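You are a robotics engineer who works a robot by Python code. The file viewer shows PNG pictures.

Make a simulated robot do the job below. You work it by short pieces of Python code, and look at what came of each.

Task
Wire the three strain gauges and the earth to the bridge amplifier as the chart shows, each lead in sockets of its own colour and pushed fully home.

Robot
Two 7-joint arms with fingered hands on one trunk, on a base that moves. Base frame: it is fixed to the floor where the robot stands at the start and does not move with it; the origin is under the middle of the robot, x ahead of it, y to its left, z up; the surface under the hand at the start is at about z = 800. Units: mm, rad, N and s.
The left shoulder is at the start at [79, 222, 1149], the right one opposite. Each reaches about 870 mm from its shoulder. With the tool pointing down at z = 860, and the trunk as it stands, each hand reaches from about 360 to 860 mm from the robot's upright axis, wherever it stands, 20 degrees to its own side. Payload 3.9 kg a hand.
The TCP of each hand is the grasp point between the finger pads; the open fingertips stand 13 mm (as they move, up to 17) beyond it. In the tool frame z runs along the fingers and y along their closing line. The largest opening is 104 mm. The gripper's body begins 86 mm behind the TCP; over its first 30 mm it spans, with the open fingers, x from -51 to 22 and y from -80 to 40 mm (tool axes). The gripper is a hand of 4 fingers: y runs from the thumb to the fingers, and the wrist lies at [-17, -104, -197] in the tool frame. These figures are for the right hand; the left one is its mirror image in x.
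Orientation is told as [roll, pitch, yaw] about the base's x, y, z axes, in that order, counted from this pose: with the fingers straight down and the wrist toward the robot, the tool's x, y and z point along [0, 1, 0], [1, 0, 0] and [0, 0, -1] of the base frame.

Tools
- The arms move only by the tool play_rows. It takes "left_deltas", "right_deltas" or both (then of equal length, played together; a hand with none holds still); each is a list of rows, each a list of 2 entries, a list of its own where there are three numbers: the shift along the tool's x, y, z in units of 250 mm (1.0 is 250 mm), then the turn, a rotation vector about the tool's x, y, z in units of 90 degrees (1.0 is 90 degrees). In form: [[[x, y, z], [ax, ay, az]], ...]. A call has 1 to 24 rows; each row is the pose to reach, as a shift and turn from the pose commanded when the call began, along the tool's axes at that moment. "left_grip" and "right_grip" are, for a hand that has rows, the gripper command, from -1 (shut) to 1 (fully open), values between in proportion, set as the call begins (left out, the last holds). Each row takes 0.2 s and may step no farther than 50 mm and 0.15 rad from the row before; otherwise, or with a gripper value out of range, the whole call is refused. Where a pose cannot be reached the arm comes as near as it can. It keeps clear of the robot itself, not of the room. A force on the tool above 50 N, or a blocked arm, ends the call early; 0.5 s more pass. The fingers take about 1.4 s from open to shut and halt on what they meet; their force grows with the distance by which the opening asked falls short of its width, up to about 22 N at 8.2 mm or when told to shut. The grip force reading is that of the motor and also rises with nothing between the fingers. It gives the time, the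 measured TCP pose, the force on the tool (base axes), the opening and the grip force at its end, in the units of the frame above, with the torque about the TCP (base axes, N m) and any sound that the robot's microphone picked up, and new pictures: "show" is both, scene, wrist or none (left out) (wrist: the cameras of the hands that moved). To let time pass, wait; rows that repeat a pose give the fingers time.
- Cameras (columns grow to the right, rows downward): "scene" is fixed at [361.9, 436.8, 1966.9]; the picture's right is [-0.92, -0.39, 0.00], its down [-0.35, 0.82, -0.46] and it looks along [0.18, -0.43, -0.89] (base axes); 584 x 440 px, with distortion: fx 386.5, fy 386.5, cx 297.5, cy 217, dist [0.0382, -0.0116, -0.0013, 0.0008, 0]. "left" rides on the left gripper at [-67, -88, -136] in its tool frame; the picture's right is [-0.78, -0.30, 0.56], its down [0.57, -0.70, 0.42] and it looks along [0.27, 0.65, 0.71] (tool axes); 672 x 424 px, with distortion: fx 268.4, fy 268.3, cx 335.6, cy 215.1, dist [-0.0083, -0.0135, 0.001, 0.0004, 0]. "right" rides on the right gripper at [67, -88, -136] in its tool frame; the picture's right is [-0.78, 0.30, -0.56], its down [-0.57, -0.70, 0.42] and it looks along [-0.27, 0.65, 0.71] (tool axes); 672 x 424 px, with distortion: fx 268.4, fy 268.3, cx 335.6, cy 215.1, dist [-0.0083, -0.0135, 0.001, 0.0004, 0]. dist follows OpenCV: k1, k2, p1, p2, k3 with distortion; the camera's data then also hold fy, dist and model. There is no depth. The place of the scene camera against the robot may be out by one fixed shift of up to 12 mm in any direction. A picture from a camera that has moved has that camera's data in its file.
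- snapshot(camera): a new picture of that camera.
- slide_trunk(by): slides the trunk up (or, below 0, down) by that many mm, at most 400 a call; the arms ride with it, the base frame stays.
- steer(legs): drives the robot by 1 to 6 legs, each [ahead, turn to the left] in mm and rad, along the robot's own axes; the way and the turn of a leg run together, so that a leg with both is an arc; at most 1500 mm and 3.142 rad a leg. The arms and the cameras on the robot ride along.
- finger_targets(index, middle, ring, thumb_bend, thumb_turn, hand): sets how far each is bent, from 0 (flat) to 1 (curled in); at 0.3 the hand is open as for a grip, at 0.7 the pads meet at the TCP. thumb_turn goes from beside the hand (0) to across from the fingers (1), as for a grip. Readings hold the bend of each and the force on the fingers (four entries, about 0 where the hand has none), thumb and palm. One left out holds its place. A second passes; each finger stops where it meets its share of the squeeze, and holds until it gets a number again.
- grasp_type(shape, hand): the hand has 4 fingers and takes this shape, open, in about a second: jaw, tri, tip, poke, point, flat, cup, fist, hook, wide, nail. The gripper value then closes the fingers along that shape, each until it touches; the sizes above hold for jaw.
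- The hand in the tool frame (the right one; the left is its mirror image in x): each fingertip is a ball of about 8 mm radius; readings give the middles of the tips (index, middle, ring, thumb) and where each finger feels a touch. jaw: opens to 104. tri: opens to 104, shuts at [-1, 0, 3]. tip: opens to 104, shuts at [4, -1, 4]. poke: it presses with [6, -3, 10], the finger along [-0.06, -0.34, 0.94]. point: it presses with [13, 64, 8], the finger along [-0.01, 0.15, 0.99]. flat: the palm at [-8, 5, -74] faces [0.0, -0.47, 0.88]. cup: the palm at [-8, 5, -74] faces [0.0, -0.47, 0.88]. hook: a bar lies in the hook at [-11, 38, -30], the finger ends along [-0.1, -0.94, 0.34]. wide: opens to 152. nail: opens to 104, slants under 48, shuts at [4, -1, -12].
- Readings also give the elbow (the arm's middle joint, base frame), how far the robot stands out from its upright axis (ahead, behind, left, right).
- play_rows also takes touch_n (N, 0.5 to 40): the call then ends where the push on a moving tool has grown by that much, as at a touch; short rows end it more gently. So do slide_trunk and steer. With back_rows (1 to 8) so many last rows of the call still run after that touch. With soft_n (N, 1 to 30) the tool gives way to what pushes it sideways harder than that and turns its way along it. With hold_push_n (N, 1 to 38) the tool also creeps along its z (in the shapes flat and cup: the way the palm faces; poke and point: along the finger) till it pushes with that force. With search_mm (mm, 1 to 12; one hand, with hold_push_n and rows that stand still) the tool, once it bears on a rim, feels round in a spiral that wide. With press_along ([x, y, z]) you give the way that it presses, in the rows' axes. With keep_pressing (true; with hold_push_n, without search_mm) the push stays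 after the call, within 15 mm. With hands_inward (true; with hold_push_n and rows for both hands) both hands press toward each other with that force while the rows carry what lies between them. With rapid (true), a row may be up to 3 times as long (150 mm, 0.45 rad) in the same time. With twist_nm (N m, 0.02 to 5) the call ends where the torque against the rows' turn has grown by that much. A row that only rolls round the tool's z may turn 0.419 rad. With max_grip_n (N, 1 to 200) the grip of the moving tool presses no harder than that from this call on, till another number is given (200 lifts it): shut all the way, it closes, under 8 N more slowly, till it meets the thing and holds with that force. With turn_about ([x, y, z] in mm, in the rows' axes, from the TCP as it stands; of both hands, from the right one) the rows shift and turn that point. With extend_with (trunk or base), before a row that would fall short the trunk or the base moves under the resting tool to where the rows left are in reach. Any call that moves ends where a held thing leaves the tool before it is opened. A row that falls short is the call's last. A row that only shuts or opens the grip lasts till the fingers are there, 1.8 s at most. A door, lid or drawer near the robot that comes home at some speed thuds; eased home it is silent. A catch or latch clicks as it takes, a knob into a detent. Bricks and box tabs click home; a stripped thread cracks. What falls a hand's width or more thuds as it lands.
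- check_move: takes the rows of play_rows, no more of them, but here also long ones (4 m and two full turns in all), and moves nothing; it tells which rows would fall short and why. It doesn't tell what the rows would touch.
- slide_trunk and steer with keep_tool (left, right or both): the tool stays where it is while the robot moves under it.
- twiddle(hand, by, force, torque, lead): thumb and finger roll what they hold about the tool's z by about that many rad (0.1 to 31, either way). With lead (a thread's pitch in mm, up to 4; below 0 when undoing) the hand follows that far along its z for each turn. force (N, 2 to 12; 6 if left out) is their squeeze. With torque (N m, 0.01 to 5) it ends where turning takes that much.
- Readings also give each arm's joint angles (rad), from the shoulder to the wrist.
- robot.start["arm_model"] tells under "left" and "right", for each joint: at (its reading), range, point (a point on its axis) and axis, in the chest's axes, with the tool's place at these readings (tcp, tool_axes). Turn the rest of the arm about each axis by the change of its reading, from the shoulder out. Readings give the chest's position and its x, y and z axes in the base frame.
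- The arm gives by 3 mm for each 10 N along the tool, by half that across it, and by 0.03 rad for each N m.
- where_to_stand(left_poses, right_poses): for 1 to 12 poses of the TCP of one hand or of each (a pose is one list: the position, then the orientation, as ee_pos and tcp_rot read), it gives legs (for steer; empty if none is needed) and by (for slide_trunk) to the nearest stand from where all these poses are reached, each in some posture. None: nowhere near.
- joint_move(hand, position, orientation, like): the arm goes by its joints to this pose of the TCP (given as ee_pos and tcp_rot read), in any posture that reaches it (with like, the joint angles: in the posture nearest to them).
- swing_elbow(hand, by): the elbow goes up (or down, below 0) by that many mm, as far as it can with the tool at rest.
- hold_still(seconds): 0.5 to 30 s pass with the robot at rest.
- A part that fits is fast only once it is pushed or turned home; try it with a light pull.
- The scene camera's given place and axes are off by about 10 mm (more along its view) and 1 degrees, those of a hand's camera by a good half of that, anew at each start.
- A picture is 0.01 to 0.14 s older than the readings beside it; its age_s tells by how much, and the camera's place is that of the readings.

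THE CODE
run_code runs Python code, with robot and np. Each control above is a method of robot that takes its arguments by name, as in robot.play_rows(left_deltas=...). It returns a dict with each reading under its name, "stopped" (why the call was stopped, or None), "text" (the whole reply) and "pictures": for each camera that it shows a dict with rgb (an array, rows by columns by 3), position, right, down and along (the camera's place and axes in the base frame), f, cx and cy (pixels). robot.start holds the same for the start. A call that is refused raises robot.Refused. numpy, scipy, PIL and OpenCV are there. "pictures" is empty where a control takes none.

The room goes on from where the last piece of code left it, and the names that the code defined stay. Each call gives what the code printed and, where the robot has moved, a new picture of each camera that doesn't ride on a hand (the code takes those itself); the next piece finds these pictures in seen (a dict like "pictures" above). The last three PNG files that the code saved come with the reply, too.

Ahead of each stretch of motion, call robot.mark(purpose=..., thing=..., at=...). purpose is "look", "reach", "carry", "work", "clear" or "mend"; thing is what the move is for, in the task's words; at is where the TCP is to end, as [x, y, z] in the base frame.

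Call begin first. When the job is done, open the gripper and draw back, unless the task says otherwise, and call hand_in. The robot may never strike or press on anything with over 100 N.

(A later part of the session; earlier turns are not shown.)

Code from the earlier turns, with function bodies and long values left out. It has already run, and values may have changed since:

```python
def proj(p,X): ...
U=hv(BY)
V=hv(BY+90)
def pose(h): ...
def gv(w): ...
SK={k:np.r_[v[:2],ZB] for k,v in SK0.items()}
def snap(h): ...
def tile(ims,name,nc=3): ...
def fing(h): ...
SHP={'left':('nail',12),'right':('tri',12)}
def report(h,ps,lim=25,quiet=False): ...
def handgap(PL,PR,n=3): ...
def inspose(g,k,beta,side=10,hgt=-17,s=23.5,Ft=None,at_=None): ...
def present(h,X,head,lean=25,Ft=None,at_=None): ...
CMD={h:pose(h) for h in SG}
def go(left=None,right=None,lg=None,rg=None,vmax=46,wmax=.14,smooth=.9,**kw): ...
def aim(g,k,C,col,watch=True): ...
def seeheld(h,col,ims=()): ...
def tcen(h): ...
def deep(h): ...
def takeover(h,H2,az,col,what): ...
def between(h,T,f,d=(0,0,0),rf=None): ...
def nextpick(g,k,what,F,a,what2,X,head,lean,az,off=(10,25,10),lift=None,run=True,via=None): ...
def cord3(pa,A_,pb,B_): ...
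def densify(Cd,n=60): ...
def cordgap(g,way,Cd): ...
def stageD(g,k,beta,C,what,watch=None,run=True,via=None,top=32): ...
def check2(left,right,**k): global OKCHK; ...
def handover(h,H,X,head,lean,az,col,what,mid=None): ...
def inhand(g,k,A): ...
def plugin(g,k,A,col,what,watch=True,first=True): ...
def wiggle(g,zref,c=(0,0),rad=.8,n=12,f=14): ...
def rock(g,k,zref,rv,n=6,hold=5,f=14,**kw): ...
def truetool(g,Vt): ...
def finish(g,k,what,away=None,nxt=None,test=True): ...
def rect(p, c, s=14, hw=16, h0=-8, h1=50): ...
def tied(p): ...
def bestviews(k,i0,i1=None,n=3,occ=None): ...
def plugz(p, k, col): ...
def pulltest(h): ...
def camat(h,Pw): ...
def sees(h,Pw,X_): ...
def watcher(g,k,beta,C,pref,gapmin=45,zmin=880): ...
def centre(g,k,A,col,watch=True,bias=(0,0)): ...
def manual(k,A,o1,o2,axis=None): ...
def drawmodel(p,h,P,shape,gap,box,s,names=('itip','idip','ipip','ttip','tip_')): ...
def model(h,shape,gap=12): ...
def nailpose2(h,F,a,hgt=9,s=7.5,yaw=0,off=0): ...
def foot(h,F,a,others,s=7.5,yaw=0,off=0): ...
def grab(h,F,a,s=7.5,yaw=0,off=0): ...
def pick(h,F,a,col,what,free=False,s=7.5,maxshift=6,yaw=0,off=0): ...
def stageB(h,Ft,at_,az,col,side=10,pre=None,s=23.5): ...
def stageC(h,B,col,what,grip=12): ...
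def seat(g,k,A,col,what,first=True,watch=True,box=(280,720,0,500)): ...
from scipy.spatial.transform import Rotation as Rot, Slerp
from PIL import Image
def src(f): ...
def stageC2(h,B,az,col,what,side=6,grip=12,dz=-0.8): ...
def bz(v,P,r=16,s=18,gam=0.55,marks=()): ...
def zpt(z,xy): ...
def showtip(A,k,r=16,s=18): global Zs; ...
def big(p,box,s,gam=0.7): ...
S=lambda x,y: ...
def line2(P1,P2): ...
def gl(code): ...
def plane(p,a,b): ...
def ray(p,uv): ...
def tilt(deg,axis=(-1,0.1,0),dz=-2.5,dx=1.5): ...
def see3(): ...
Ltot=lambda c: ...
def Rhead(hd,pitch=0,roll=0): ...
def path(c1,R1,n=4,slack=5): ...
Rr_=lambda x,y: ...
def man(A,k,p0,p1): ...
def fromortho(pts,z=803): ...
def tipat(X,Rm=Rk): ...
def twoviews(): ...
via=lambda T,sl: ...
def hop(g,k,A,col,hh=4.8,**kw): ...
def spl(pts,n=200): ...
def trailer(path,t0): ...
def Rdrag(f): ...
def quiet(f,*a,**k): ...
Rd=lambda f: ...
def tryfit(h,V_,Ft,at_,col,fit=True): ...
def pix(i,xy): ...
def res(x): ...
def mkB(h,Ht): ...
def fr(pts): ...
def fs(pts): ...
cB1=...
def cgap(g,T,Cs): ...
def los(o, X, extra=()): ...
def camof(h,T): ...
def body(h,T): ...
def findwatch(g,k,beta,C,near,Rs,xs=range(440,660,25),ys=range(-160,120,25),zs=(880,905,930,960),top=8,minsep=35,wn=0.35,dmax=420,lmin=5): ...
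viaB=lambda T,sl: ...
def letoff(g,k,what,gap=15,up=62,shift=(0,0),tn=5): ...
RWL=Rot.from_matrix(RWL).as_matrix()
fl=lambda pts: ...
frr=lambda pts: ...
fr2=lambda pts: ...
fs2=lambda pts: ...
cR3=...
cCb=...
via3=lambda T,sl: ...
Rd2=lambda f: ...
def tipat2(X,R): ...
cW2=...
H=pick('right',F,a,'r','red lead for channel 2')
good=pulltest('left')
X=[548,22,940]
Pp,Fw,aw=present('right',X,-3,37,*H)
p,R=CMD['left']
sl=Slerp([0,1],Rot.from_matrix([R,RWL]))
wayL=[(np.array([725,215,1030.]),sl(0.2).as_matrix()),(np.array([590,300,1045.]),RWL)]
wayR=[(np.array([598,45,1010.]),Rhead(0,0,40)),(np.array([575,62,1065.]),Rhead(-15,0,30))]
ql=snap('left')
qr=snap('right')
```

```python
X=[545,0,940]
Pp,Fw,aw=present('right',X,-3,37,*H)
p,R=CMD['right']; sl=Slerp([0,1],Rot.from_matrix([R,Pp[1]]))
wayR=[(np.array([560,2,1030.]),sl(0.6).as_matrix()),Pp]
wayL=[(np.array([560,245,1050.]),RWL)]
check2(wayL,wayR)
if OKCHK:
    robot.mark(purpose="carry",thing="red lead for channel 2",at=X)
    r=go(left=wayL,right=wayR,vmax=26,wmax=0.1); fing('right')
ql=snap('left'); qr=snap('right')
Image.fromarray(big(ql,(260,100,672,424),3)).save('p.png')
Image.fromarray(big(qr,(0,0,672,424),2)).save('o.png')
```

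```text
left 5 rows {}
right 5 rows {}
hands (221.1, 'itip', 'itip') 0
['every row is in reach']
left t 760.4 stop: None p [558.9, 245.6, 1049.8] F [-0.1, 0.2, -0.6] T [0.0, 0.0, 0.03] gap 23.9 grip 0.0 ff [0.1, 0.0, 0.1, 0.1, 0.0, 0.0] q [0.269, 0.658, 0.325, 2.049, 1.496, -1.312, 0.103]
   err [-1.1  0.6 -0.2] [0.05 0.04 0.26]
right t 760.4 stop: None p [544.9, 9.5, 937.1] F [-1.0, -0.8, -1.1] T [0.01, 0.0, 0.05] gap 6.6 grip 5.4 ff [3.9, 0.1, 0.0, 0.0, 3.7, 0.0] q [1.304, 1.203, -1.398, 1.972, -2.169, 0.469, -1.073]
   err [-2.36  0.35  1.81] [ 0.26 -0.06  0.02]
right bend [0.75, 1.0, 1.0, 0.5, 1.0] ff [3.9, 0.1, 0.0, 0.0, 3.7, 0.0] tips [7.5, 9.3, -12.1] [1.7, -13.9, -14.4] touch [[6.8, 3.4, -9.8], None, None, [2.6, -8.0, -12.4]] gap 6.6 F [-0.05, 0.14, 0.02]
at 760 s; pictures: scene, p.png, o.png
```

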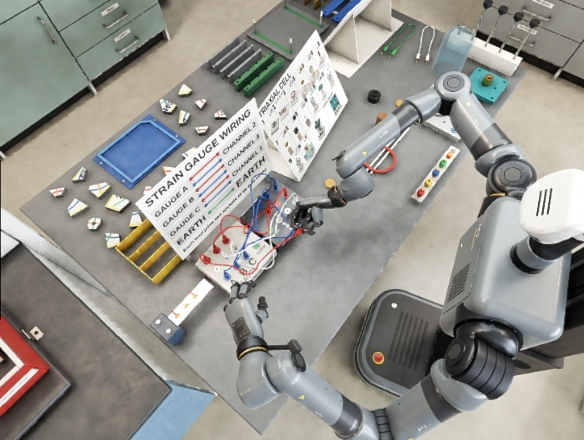

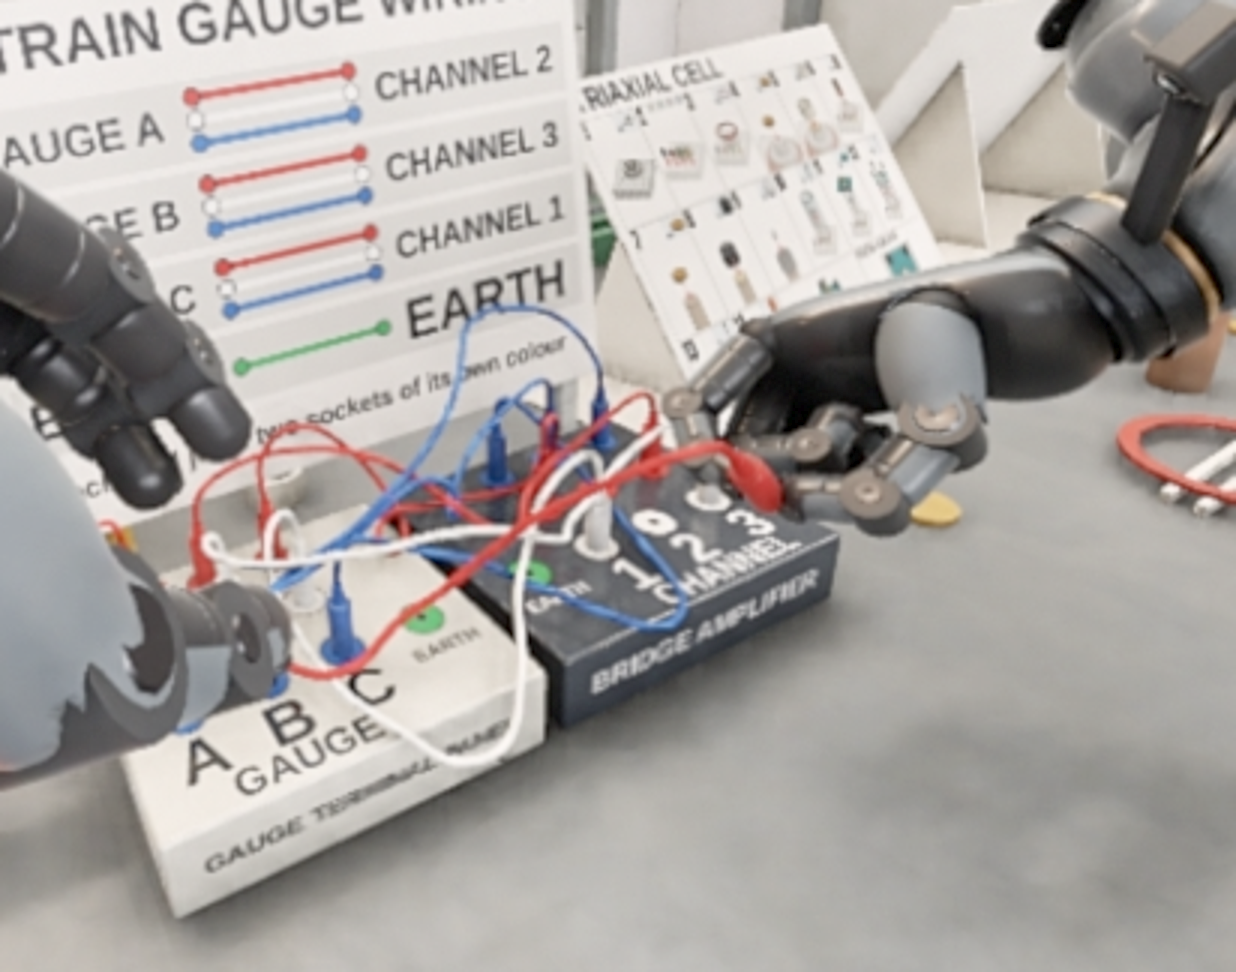

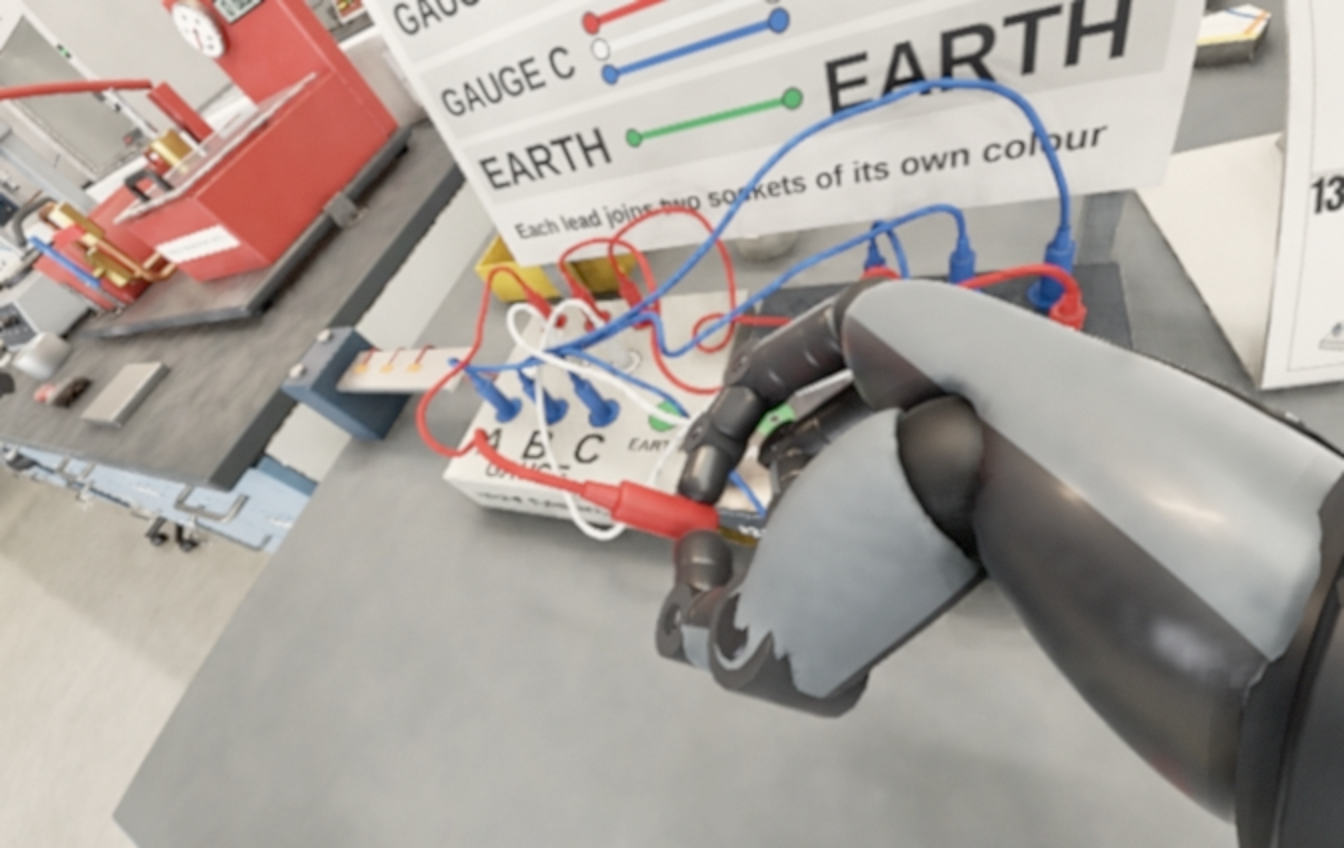

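```python
H2=handover('right',H,X,-3,37,30,'r','red lead for channel 2',mid=[Pp])
Image.fromarray(np.hstack([snap('left')['rgb'],snap('right')['rgb']])).save('o.png')
```

```text
left 6 rows {}
right 6 rows {}
hands (50.4, 'tn1', 'tip_') 5
['every row is in reach']
left t 762.1 stop: None p [551.4, 56.9, 999.3] F [0.8, -0.3, -0.7] T [0.01, 0.02, -0.03] gap 23.9 grip 0.0 ff [0.0, 0.1, 0.1, 0.0, 0.0, 0.0] q [0.257, 0.461, -0.182, 2.238, 0.937, -1.072, 0.391]
   err [ 0.23 -0.07 -0.53] [-0.24 -0.28  0.  ]
right t 762.1 stop: None p [546.4, 10.0, 934.7] F [0.7, -0.2, 0.0] T [0.01, 0.02, -0.04] gap 6.6 grip 4.9 ff [3.8, 0.0, 0.1, 0.0, 3.7, 0.0] q [1.3, 1.196, -1.4, 1.963, -2.175, 0.468, -1.073]
   err [-0.86  0.85 -0.59] [0.39 0.03 0.11]
right bend [0.75, 1.0, 1.0, 0.5, 1.0] ff [3.8, 0.0, 0.1, 0.0, 3.7, 0.0] tips [7.5, 9.3, -12.1] [1.7, -13.9, -14.4] touch [[6.5, 2.4, -10.0], None, None, [1.7, -9.1, -11.7]] gap 6.6 F [-0.05, 0.14, 0.02]

held F [-1.47 -1.07 -8.24] a [-0.96  0.21 -0.16] tip [-17.87   2.48 -10.95] theta -9.4 side 12.1 grip s None
plug axis [-0.07 -0.68 -0.73]
at 762 s; pictures: scene, p.png, o.png
```

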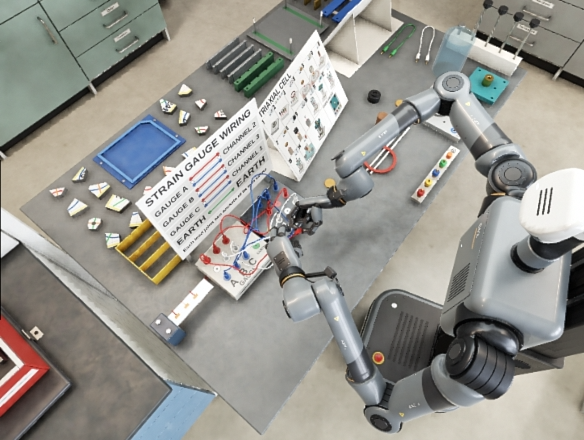

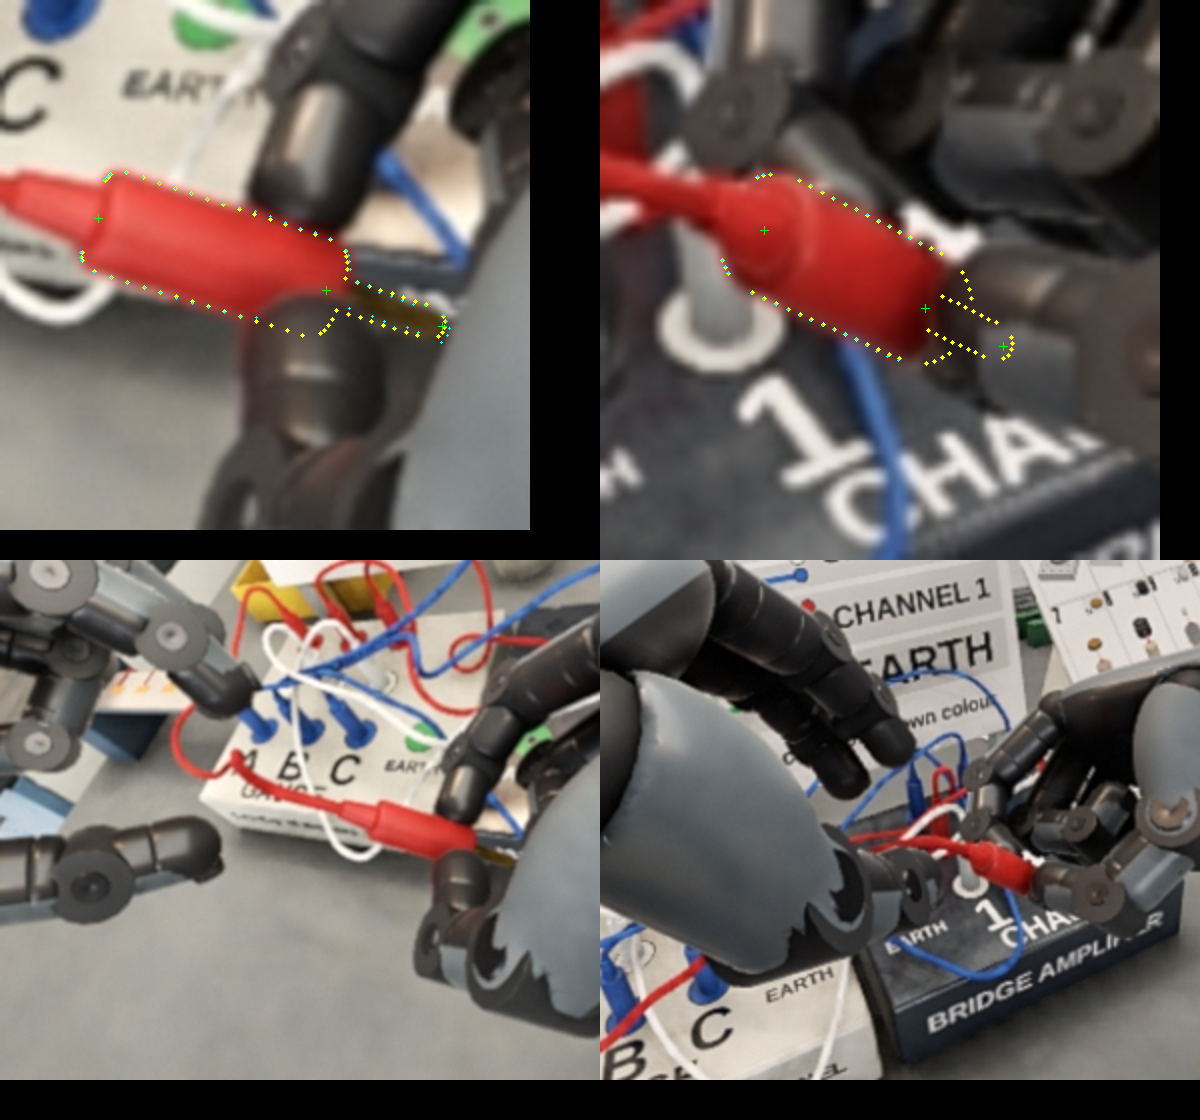

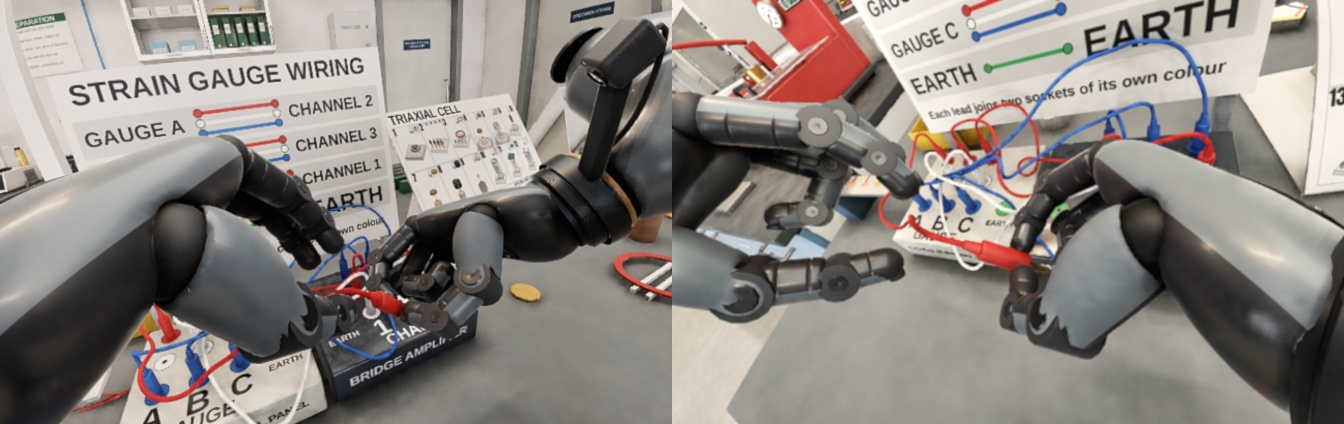

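```python
robot.mark(purpose="reach",thing="red lead for channel 2",at=[547,18,955])
B=stageB('right',*H2,30,'r',s=22.5)
```

```text
gap [(4.4, 'mn', 'itip'), (5.0, 'mtip', 'itip')]
left t 763.3 stop: None p [543.4, 20.1, 959.3] F [0.2, 0.5, 0.2] T [0.0, 0.02, 0.04] gap 23.9 grip 0.1 ff [0.1, 0.0, 0.0, 0.0, 0.0, 0.0] q [0.18, 0.372, -0.276, 2.194, 0.883, -0.958, 0.386]
   err [-0.37 -0.    1.22] [ 0.17 -0.08  0.01]
right bend [0.75, 1.0, 1.0, 0.5, 1.0] ff [4.1, 0.1, 0.0, 0.1, 4.4, 0.0] tips [7.9, 8.1, -12.3] [1.7, -13.9, -14.4] touch [[6.2, 3.6, -10.6], None, None, [1.9, -8.6, -12.2]] gap 7.3 F [-0.05, 0.14, 0.02]
held F [-1.12 -2.15 -9.98] a [-0.96  0.27 -0.1 ] tip [-17.42   2.37 -11.66] theta -5.9 side 15.4 grip s None
in placer [ 0.62 -2.77 26.72] [ 0.08 -0.15  0.99] off [-3.12 -0.66  0.55]
at 763 s; pictures: scene, o.png
```

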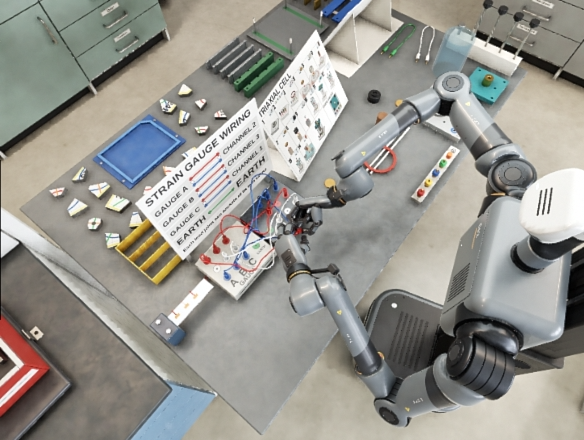

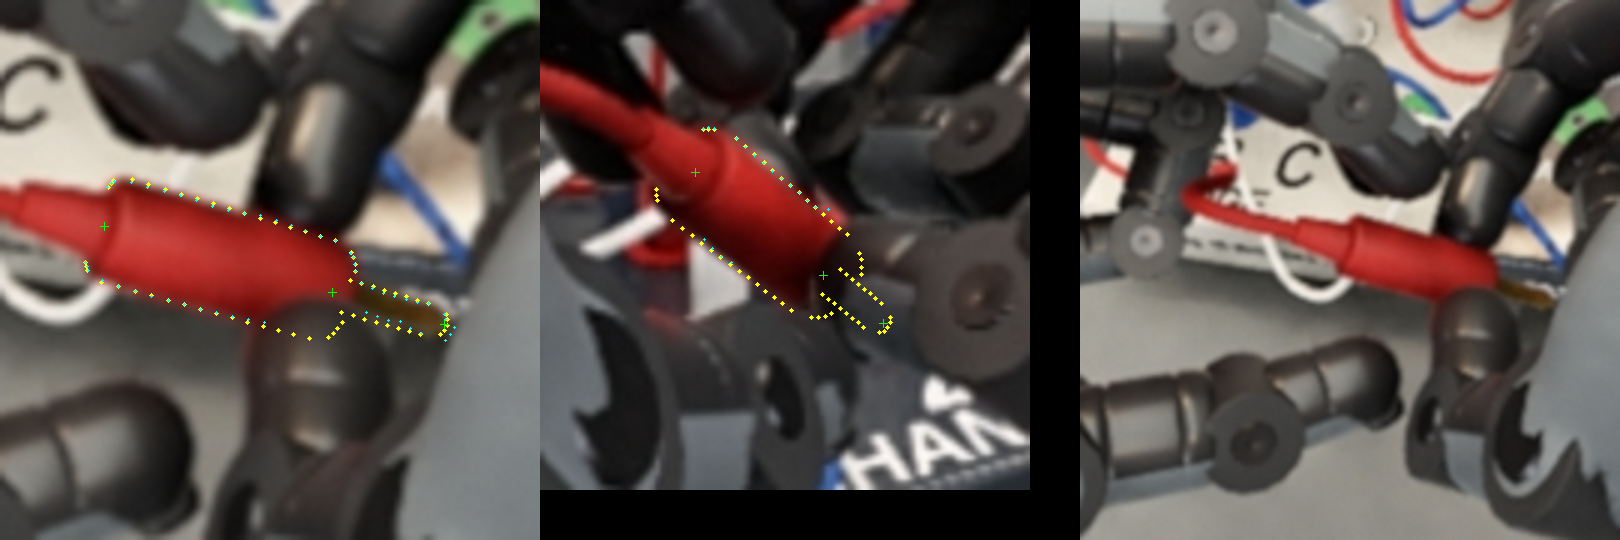

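```python
B=(B[0],B[1],B[2],B[3],B[4]+np.array([-0.6,0,0]))
C=stageC('right',B,'r','red lead for channel 2')
print(C)
q=snap('scene'); ql=snap('left'); qr=snap('right')
tile([big(q,(205,160,345,305),6),big(qr,(150,0,600,330),2)],'p.png')
```

```text
left bend [0.7, 0.68, 1.0, 0.7, 1.0] ff [3.7, 6.4, 0.1, 0.0, 8.9, 0.0] tips [-7.1, 8.6, 3.3] [-0.9, -10.6, 3.1] touch [[-1.9, 6.0, 3.1], [8.0, 5.9, 4.2], None, [0.7, -3.3, 3.1]] gap 1.9 F [0.5, 0.52, 0.2]
right bend [0.75, 1.0, 1.0, 0.5, 1.0] ff [3.7, 0.0, 0.1, 0.0, 4.7, 0.1] tips [7.7, 7.8, -12.6] [-0.3, -14.5, -13.5] touch [[6.3, 3.2, -11.4], None, None, [2.2, -7.7, -11.4]] gap 7.5 F [-0.36, -0.16, -0.39]
left bend [0.7, 0.68, 1.0, 0.7, 1.0] ff [4.3, 6.7, 0.1, 0.0, 9.8, 0.0] tips [-7.1, 8.6, 3.3] [-0.1, -9.0, 3.3] touch [[-1.7, 6.5, 3.3], [7.8, 6.1, 4.3], None, [0.7, -3.1, 3.8]] gap 0.3 F [0.5, 0.52, 0.2]
held F [ 6.02  0.45 26.65] a [ 0.15 -0.04  0.99] tip [ 8.58 -0.17 43.45] theta 81.3 side -2.1 grip s 23.0
(array([ 6.02,  0.45, 26.65]), array([ 0.15, -0.04,  0.99]))
at 768 s; pictures: scene, o.png, p.png
```

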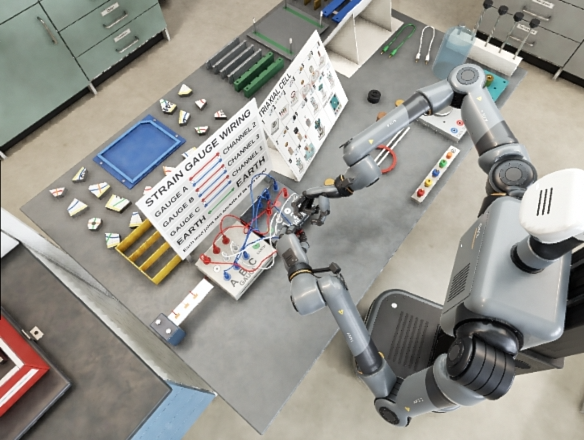

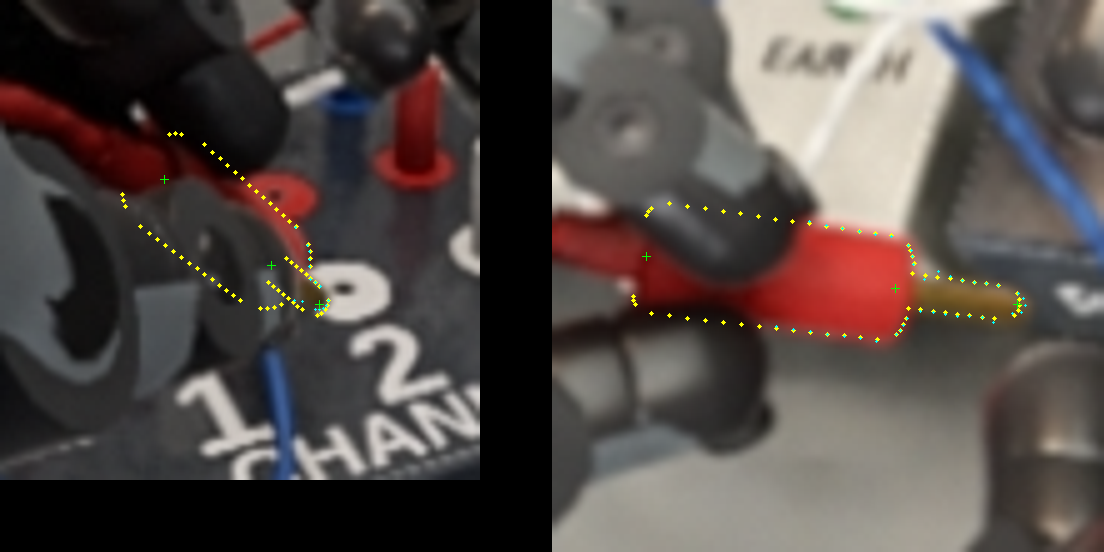

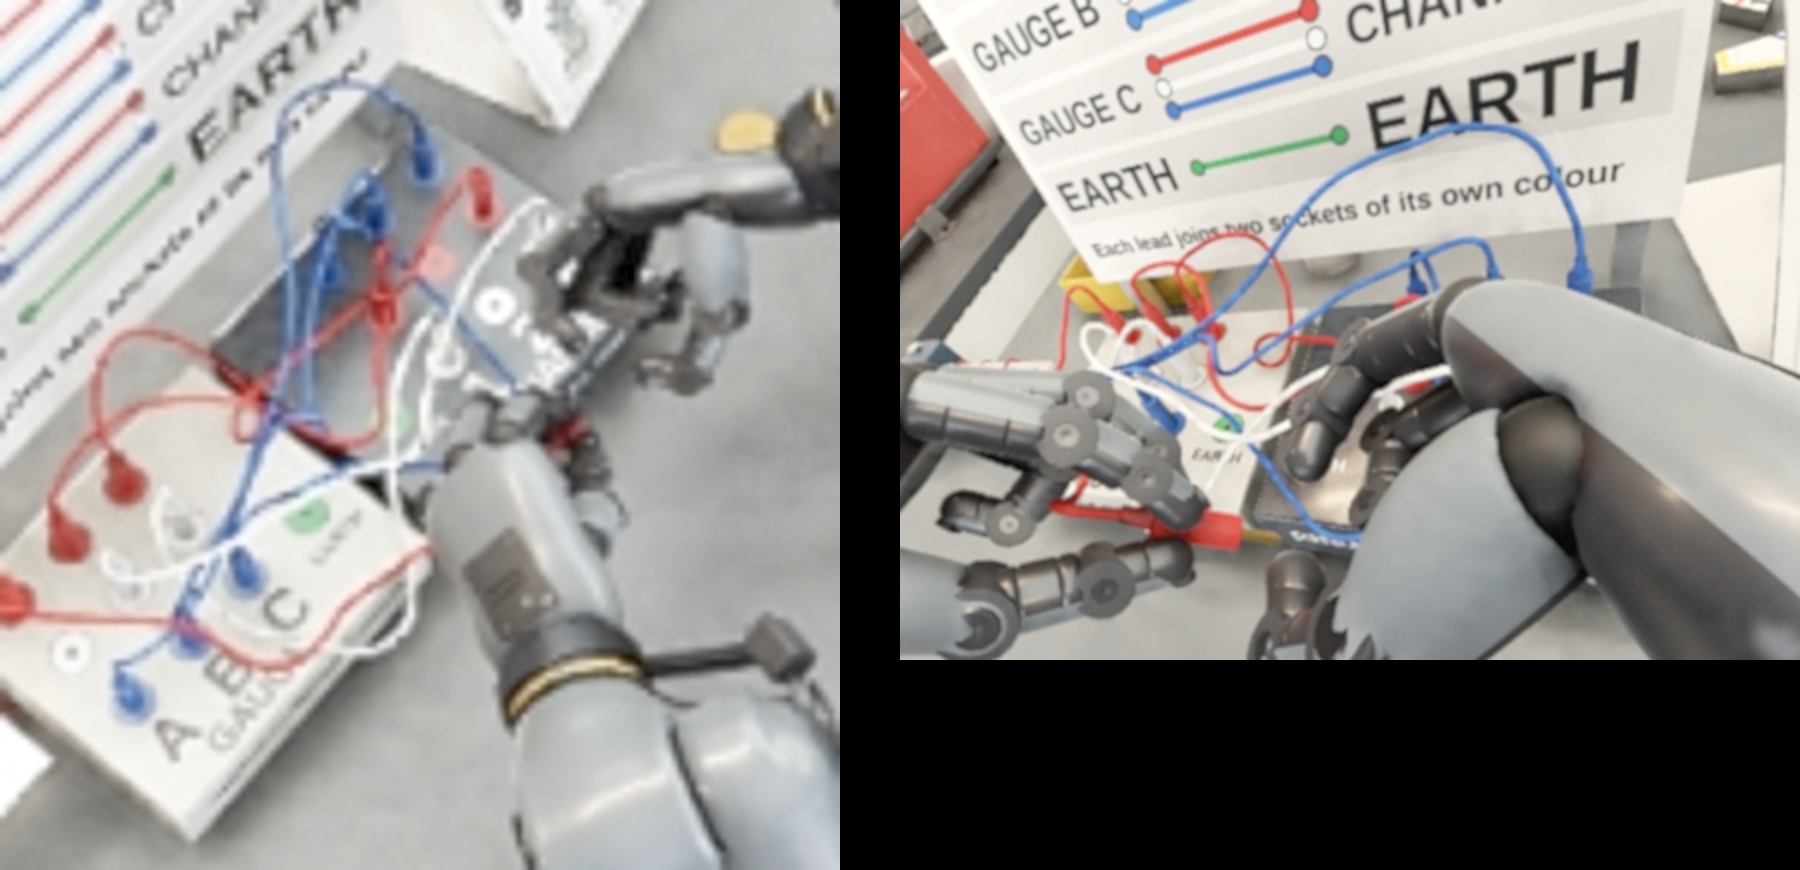

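```python
SHP['left']=('tri',8); SHP['right']=('nail',24); k='2r'
for beta in (15,5,-5,-15,-25):
    T=inspose('left',k,beta,hgt=-17,Ft=C[0],at_=C[1]); o=camof('left',inspose('left',k,beta,hgt=7,Ft=C[0],at_=C[1]))
    print(beta,T[0].round(0),cgap('left',T,[cB1,cCb,cR3,cW2]),'los',round(los(o,SK[k]),1),'cam',o.round(0),end=' '); report('left',[T])
Ws=findwatch('left','2r',-5,C,np.array([520,-280,900]),[(hd,pt,rl) for hd in (-30,-15,0,15,30) for pt in (0,-20) for rl in (0,25,50)],xs=range(440,600,20),ys=range(-360,-160,20),zs=(870,890,910,940),top=12,wn=0.4,minsep=28,lmin=4)
```

```text
15 [ 665. -102.  871.] [(15.1, 'imcp'), (-1.3, 'mpip'), (1.2, 'rdip'), (-4.3, 'tmcp')] los 19.1 cam [ 572. -147. 1036.] left 1 rows {'boxes': (12.1, 'tn2', 0), 'plug1r': (13.4, 'rdip', 0), 'plug1b': (22.6, 'mdip', 0), 'plug3r': (22.6, 'itip', 0), 'plug2b': (7.6, 'idip', 0)}
5 [ 665. -102.  871.] [(13.3, 'imcp'), (-0.9, 'rpip'), (2.5, 'rdip'), (-3.8, 'tmcp')] los 12.7 cam [ 565. -130. 1036.] left 1 rows {'boxes': (12.1, 'tn2', 0), 'plug1r': (11.7, 'rdip', 0), 'plug1b': (19.6, 'rpip', 0), 'plug3r': (20.5, 'itip', 0), 'plug2b': (9.4, 'idip', 0)}
-5 [ 665. -102.  871.] [(12.5, 'imcp'), (-6.1, 'rpip'), (3.0, 'tip_'), (-3.0, 'tmcp')] los 9.1 cam [ 561. -111. 1036.] left 1 rows {'boxes': (12.1, 'tn2', 0), 'plug1r': (11.5, 'rdip', 0), 'plug1b': (16.8, 'rpip', 0), 'plug3r': (18.6, 'itip', 0), 'plug3b': (24.9, 'idip', 0), 'plug2b': (9.0, 'mdip', 0)}
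-15 [ 665. -101.  871.] [(13.0, 'imcp'), (-6.9, 'rpip'), (1.9, 'tip_'), (-1.4, 'tmcp')] los 7.1 cam [ 561.  -93. 1036.] left 1 rows {'boxes': (12.1, 'tn2', 0), 'plug1r': (13.0, 'rdip', 0), 'plug1b': (16.2, 'rpip', 0), 'plug3r': (17.1, 'itip', 0), 'plug3b': (24.0, 'idip', 0), 'plug2b': (6.7, 'mdip', 0)}
-25 [ 665. -101.  871.] [(12.9, 'mmcp'), (-3.3, 'rdip'), (0.3, 'tip_'), (1.1, 'tmcp')] los 6.7 cam [ 564.  -75. 1036.] left 1 rows {'boxes': (12.1, 'tn2', 0), 'plug1r': (15.8, 'rdip', 0), 'plug1b': (18.0, 'rpip', 0), 'plug3r': (14.5, 'idip', 0), 'plug3b': (24.1, 'idip', 0), 'plug2b': (5.5, 'mdip', 0)}
[ 580. -300.  890.] (-15, 0, 0) dist 264 sep 30 los 8.8 gap 67
[ 580. -260.  870.] (-30, 0, 25) dist 265 sep 29 los 5.7 gap 70
[ 580. -280.  870.] (-30, 0, 25) dist 274 sep 33 los 9.5 gap 88
[ 580. -300.  910.] (-15, 0, 0) dist 278 sep 30 los 12.5 gap 71
[ 580. -260.  890.] (-30, 0, 25) dist 279 sep 29 los 9.9 gap 73
[ 560. -280.  870.] (-30, 0, 25) dist 287 sep 30 los 4.3 gap 97
[ 580. -260.  870.] (-15, 0, 25) dist 280 sep 32 los 7.1 gap 92
[ 580. -280.  890.] (-30, 0, 25) dist 288 sep 33 los 11.6 gap 90
[ 560. -360.  890.] (-30, 0, 0) dist 283 sep 41 los 15.9 gap 108
[ 580. -280.  870.] (-15, 0, 25) dist 291 sep 36 los 12.2 gap 110
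[ 580. -240.  870.] (0, 0, 25) dist 284 sep 32 los 6.8 gap 96
[ 560. -300.  870.] (-30, 0, 25) dist 296 sep 34 los 9.6 gap 114
at 768 s; pictures: none, as the robot has not moved
```

```python
beta=0
W=(np.array([562,-330,895.]),Rhead(-22,0,8))
T5=inspose('left','2r',beta,hgt=5,Ft=C[0],at_=C[1]); Tb=body('left',T5); o=camof('right',W)
print(o,los(o,SK['2r'],[Tb]),los(o,SK['2r']+[0,0,7],[Tb]),sees('right',W,SK['2r']),sees('right',W,SK['2r']+[0,0,25]),proj(camat('right',W),SK['2r']))
T=inspose('left','2r',beta,hgt=10,Ft=C[0],at_=C[1])
p,R=CMD['left']; sl=Slerp([0,1],Rot.from_matrix([R,T[1]]))
d0=-22*U
wayL=[(np.array([590,-45,982.]),sl(0.7).as_matrix()),(T[0]+d0+[-2,2,72],T[1]),(T[0]+d0+[0,0,45],T[1])]
check2(wayL,[W]); print(T[0],wayL[-1][0])
```

```text
[ 498.17 -253.07 1039.  ] 12.750019294005366 14.401375531892043 False False [ 11.4  105.91]
left 9 rows {}
right 9 rows {}
hands (39.9, 'itip', 'itip') 0
['every row is in reach']
[ 664.98 -101.9   898.23] [643.81 -95.91 943.23]
at 768 s; pictures: scene
```

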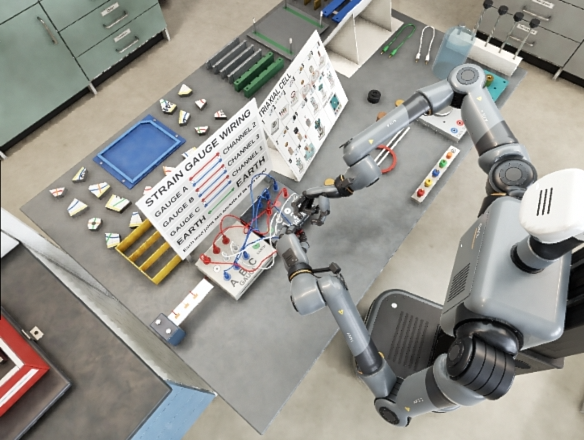

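```python
for nm in [(-12,0,15),(-5,0,15),(-15,0,25),(-5,0,25),(5,0,10)]:
    R=Rhead(*nm); pw=np.array([500,-250,1040.])-R@np.array([67,-88,-136.]); Pw=(pw,R)
    print(nm,pw.round(0),proj(camat('right',Pw),SK['2r']).round(0),proj(camat('right',Pw),SK['2r']+[0,0,55]).round(0),handgap(inspose('left','2r',beta,hgt=-17,Ft=C[0],at_=C[1]),Pw,1),end=' '); report('right',[Pw])
```

```text
(-12, 0, 15) [ 580. -297.  891.] [114. 138.] [93. 77.] [(99.6, 'cam', 'cam')] right 1 rows {'triax': (24.3, 'ipip', 0)}
(-5, 0, 15) [ 585. -287.  891.] [152. 134.] [138.  76.] [(99.4, 'cam', 'cam')] right 1 rows {'triax': (18.6, 'ipip', 0)}
(-15, 0, 25) [ 584. -276.  888.] [146. 183.] [120. 131.] [(99.4, 'cam', 'cam')] right 1 rows {'triax': (21.4, 'ipip', 0)}
(-5, 0, 25) [ 587. -261.  888.] [192. 171.] [176. 121.] [(99.1, 'cam', 'cam')] right 1 rows {'triax': (16.0, 'ipip', 0)}
(5, 0, 10) [ 591. -285.  894.] [182. 115.] [181.  58.] [(99.3, 'cam', 'cam')] right 1 rows {'triax': (13.5, 'ipip', 0)}
at 768 s; pictures: none, as the robot has not moved
```

```python
W=(np.array([576,-272,889.]),Rhead(-15,0,25))
check2(wayL,[W])
if OKCHK:
    robot.mark(purpose="carry",thing="red lead for channel 2",at=[float(v) for v in T[0]-[0,0,27]])
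    r=go(left=wayL,right=[W],vmax=36,wmax=0.12,smooth=0.6); fing('left')
ql=snap('left'); qr=snap('right')
Image.fromarray(big(ql,(136,100,536,424),3)).save('p.png')
Image.fromarray(big(qr,(0,0,340,280),4)).save('o.png')
```

```text
left 7 rows {}
right 7 rows {}
hands (40.1, 'itip', 'itip') 0
['every row is in reach']
left t 770.6 stop: None p [644.2, -95.3, 943.5] F [-0.3, 0.2, -0.1] T [-0.01, 0.03, -0.01] gap 0.0 grip 8.3 ff [5.3, 7.4, 0.0, 0.0, 9.7, 0.0] q [0.958, 0.197, -0.714, 1.506, 0.471, -1.396, 0.803]
   err [0.39 0.61 0.27] [ 0.06  0.18 -0.19]
right t 770.6 stop: None p [576.7, -273.4, 890.6] F [-0.1, 0.1, 0.8] T [-0.01, -0.02, 0.04] gap 24.8 grip 0.1 ff [0.1, 0.0, 0.0, 0.0, 0.0, 0.0] q [1.326, 1.649, -1.639, 1.834, -1.703, 0.414, -2.108]
   err [ 0.7 -1.4  1.6] [-0.24 -0.17  0.05]
left bend [0.69, 0.68, 1.0, 0.7, 1.0] ff [5.3, 7.4, 0.0, 0.0, 9.7, 0.0] tips [-7.1, 8.6, 3.3] [-0.1, -9.0, 3.3] touch [[-2.4, 6.0, 3.9], [7.2, 7.0, 4.0], None, [0.9, -3.5, 4.2]] gap 0.0 F [0.5, 0.52, 0.2]
at 771 s; pictures: scene, p.png, o.png
```

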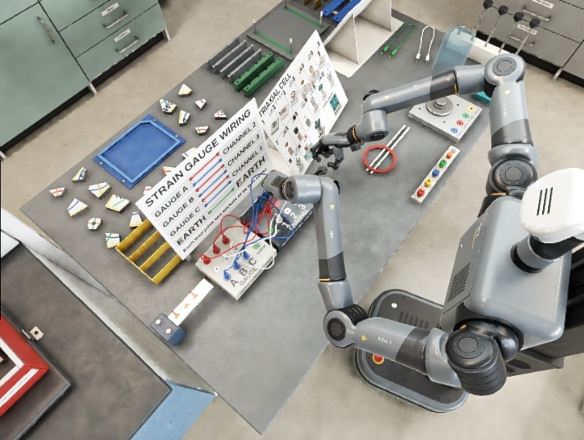

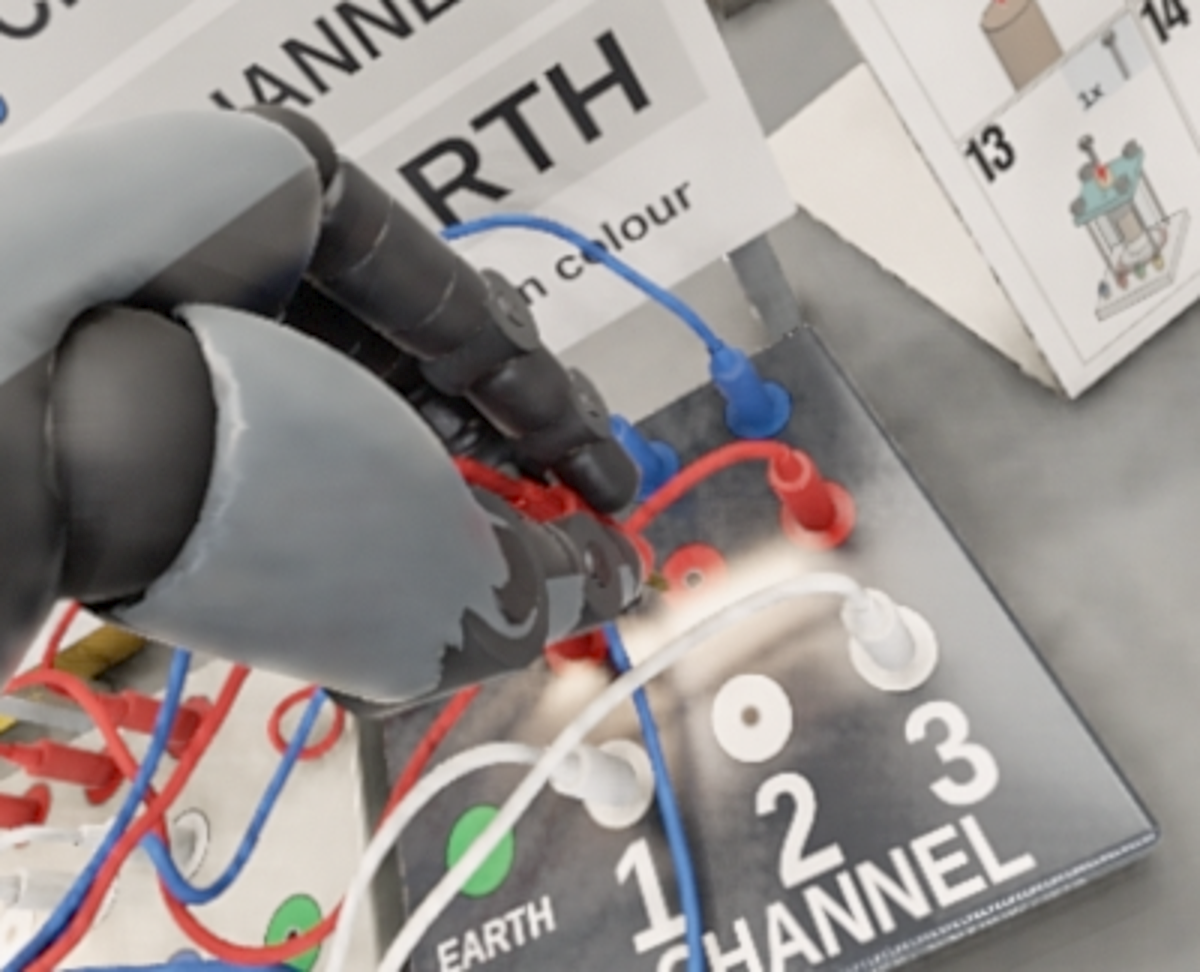

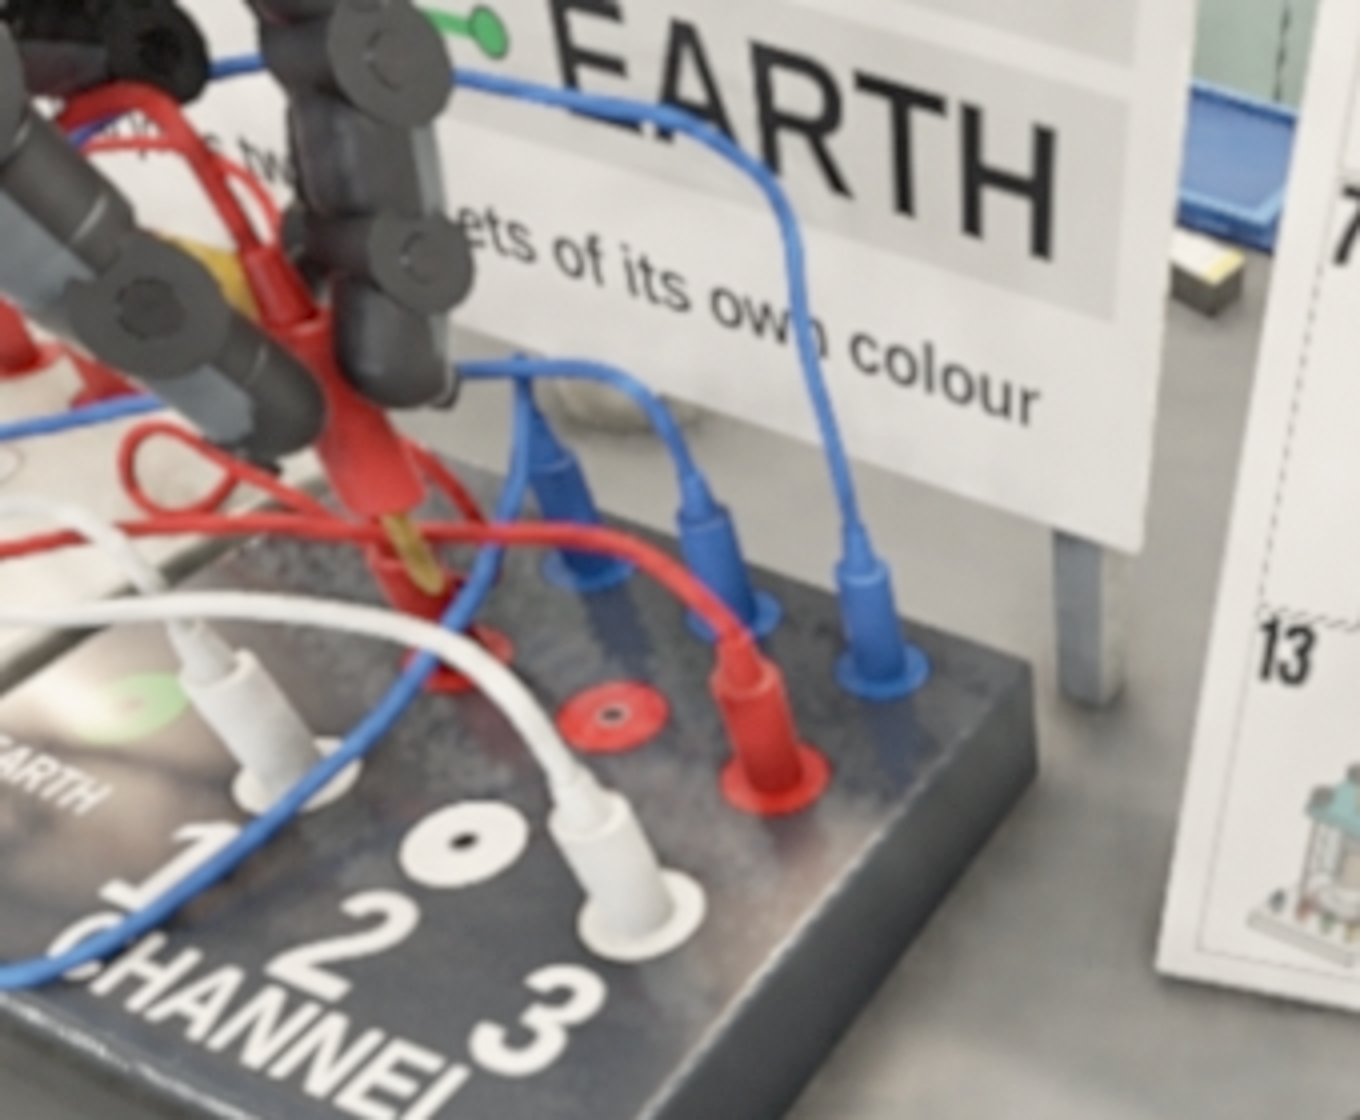

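```python
qlt=tied(ql); qrt=tied(qr)
f1=lambda pts:[(x/3+136-0.33,y/3+100-0.33) for x,y in pts]
f2=lambda pts:[(x/4-0.37,y/4-0.37) for x,y in pts]
r_=cord3(qlt,f1([(770,450),(735,453),(690,480),(640,517)]),qrt,f2([(735,635),(680,580),(620,545),(520,532),(400,530),(250,522)]))
w_=cord3(qlt,f1([(840,583),(800,583),(760,598),(690,635),(620,690),(550,760)]),qrt,f2([(570,780),(520,700),(450,645),(350,612),(200,605),(50,612)]))
b_=cord3(qlt,f1([(612,635),(640,700),(665,780),(690,900)]),qrt,f2([(522,380),(515,480),(490,560),(430,655),(340,760),(230,860),(90,950),(0,975)]))
for c in (r_,w_,b_): print(np.c_[c[:,:3],(c[:,:3]-SK['2r'])@U,(c[:,:3]-SK['2r'])@V,c[:,3]].round(0))
p,R=pose('left'); tip=p+R@(C[0]+17*C[1]); print(tip,(tip-SK['2r'])@U,(tip-SK['2r'])@V)
```

```text
[[ 641. -137.  915.  -15.  -42.    0.]
 [ 659. -133.  894.    1.  -33.    0.]
 [ 657. -120.  902.   -4.  -21.    0.]
 [ 662. -104.  897.   -4.   -5.    0.]]
[[ 607. -127.  921.  -51.  -42.    0.]
 [ 616. -121.  912.  -44.  -34.    1.]
 [ 632. -113.  883.  -31.  -22.    0.]
 [ 628.  -96.  903.  -39.   -7.    0.]
 [ 632.  -76.  898.  -40.   14.    0.]
 [ 633.  -52.  893.  -46.   37.    0.]]
[[660. -75. 866. -13.  23.   0.]
 [643. -70. 860. -31.  23.   1.]
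 [626. -63. 854. -50.  25.   0.]
 [603. -50. 849. -75.  31.   0.]]
[645.98 -93.78 899.28] -21.93289961732977 0.6913121302721382
at 771 s; pictures: none, as the robot has not moved
```

```python
way=[(T[0]-25*U+[0,0,22],T[1]),(T[0]-24*U+[0,0,3],T[1]),(T[0]-12*U+[0,0,1],T[1]),(T[0],T[1])]
r=go(left=way,vmax=5,smooth=0.5,touch_n=4); fing('left')
A=aim('left','2r',C,'r')
showtip(A,'2r',r=24,s=12)
Image.fromarray(big(snap('right'),(0,0,340,280),3)).save('r.png')
```

```text
left t 773.7 stop: None p [663.0, -103.6, 898.3] F [0.5, 0.4, -0.1] T [0.01, 0.0, -0.03] gap 0.0 grip 8.5 ff [5.6, 7.3, 0.1, 0.0, 9.7, 0.1] q [0.977, 0.202, -0.803, 1.374, 0.496, -1.246, 0.824]
   err [-1.98 -1.7   0.07] [-0.07  0.16 -0.36]
left bend [0.7, 0.68, 1.0, 0.7, 1.0] ff [5.6, 7.3, 0.1, 0.0, 9.7, 0.1] tips [-7.1, 8.6, 3.3] [-0.1, -9.0, 3.3] touch [[-2.9, 5.0, 4.4], [7.2, 7.0, 3.8], None, [1.3, -3.3, 4.0]] gap 0.0 F [0.5, 0.52, 0.2]
sockets used [1, 2]
held F [ 3.01 -0.28 27.05] a [ 0.09 -0.08  0.99] tip [ 4.57 -1.72 43.92] theta 84.7 side -4.8 grip s 24.0
tip - socket [-4.68 -5.19 10.65] axis [-0.07 -0.04 -1.  ]
at 774 s; pictures: scene, o.png, p.png, r.png
```

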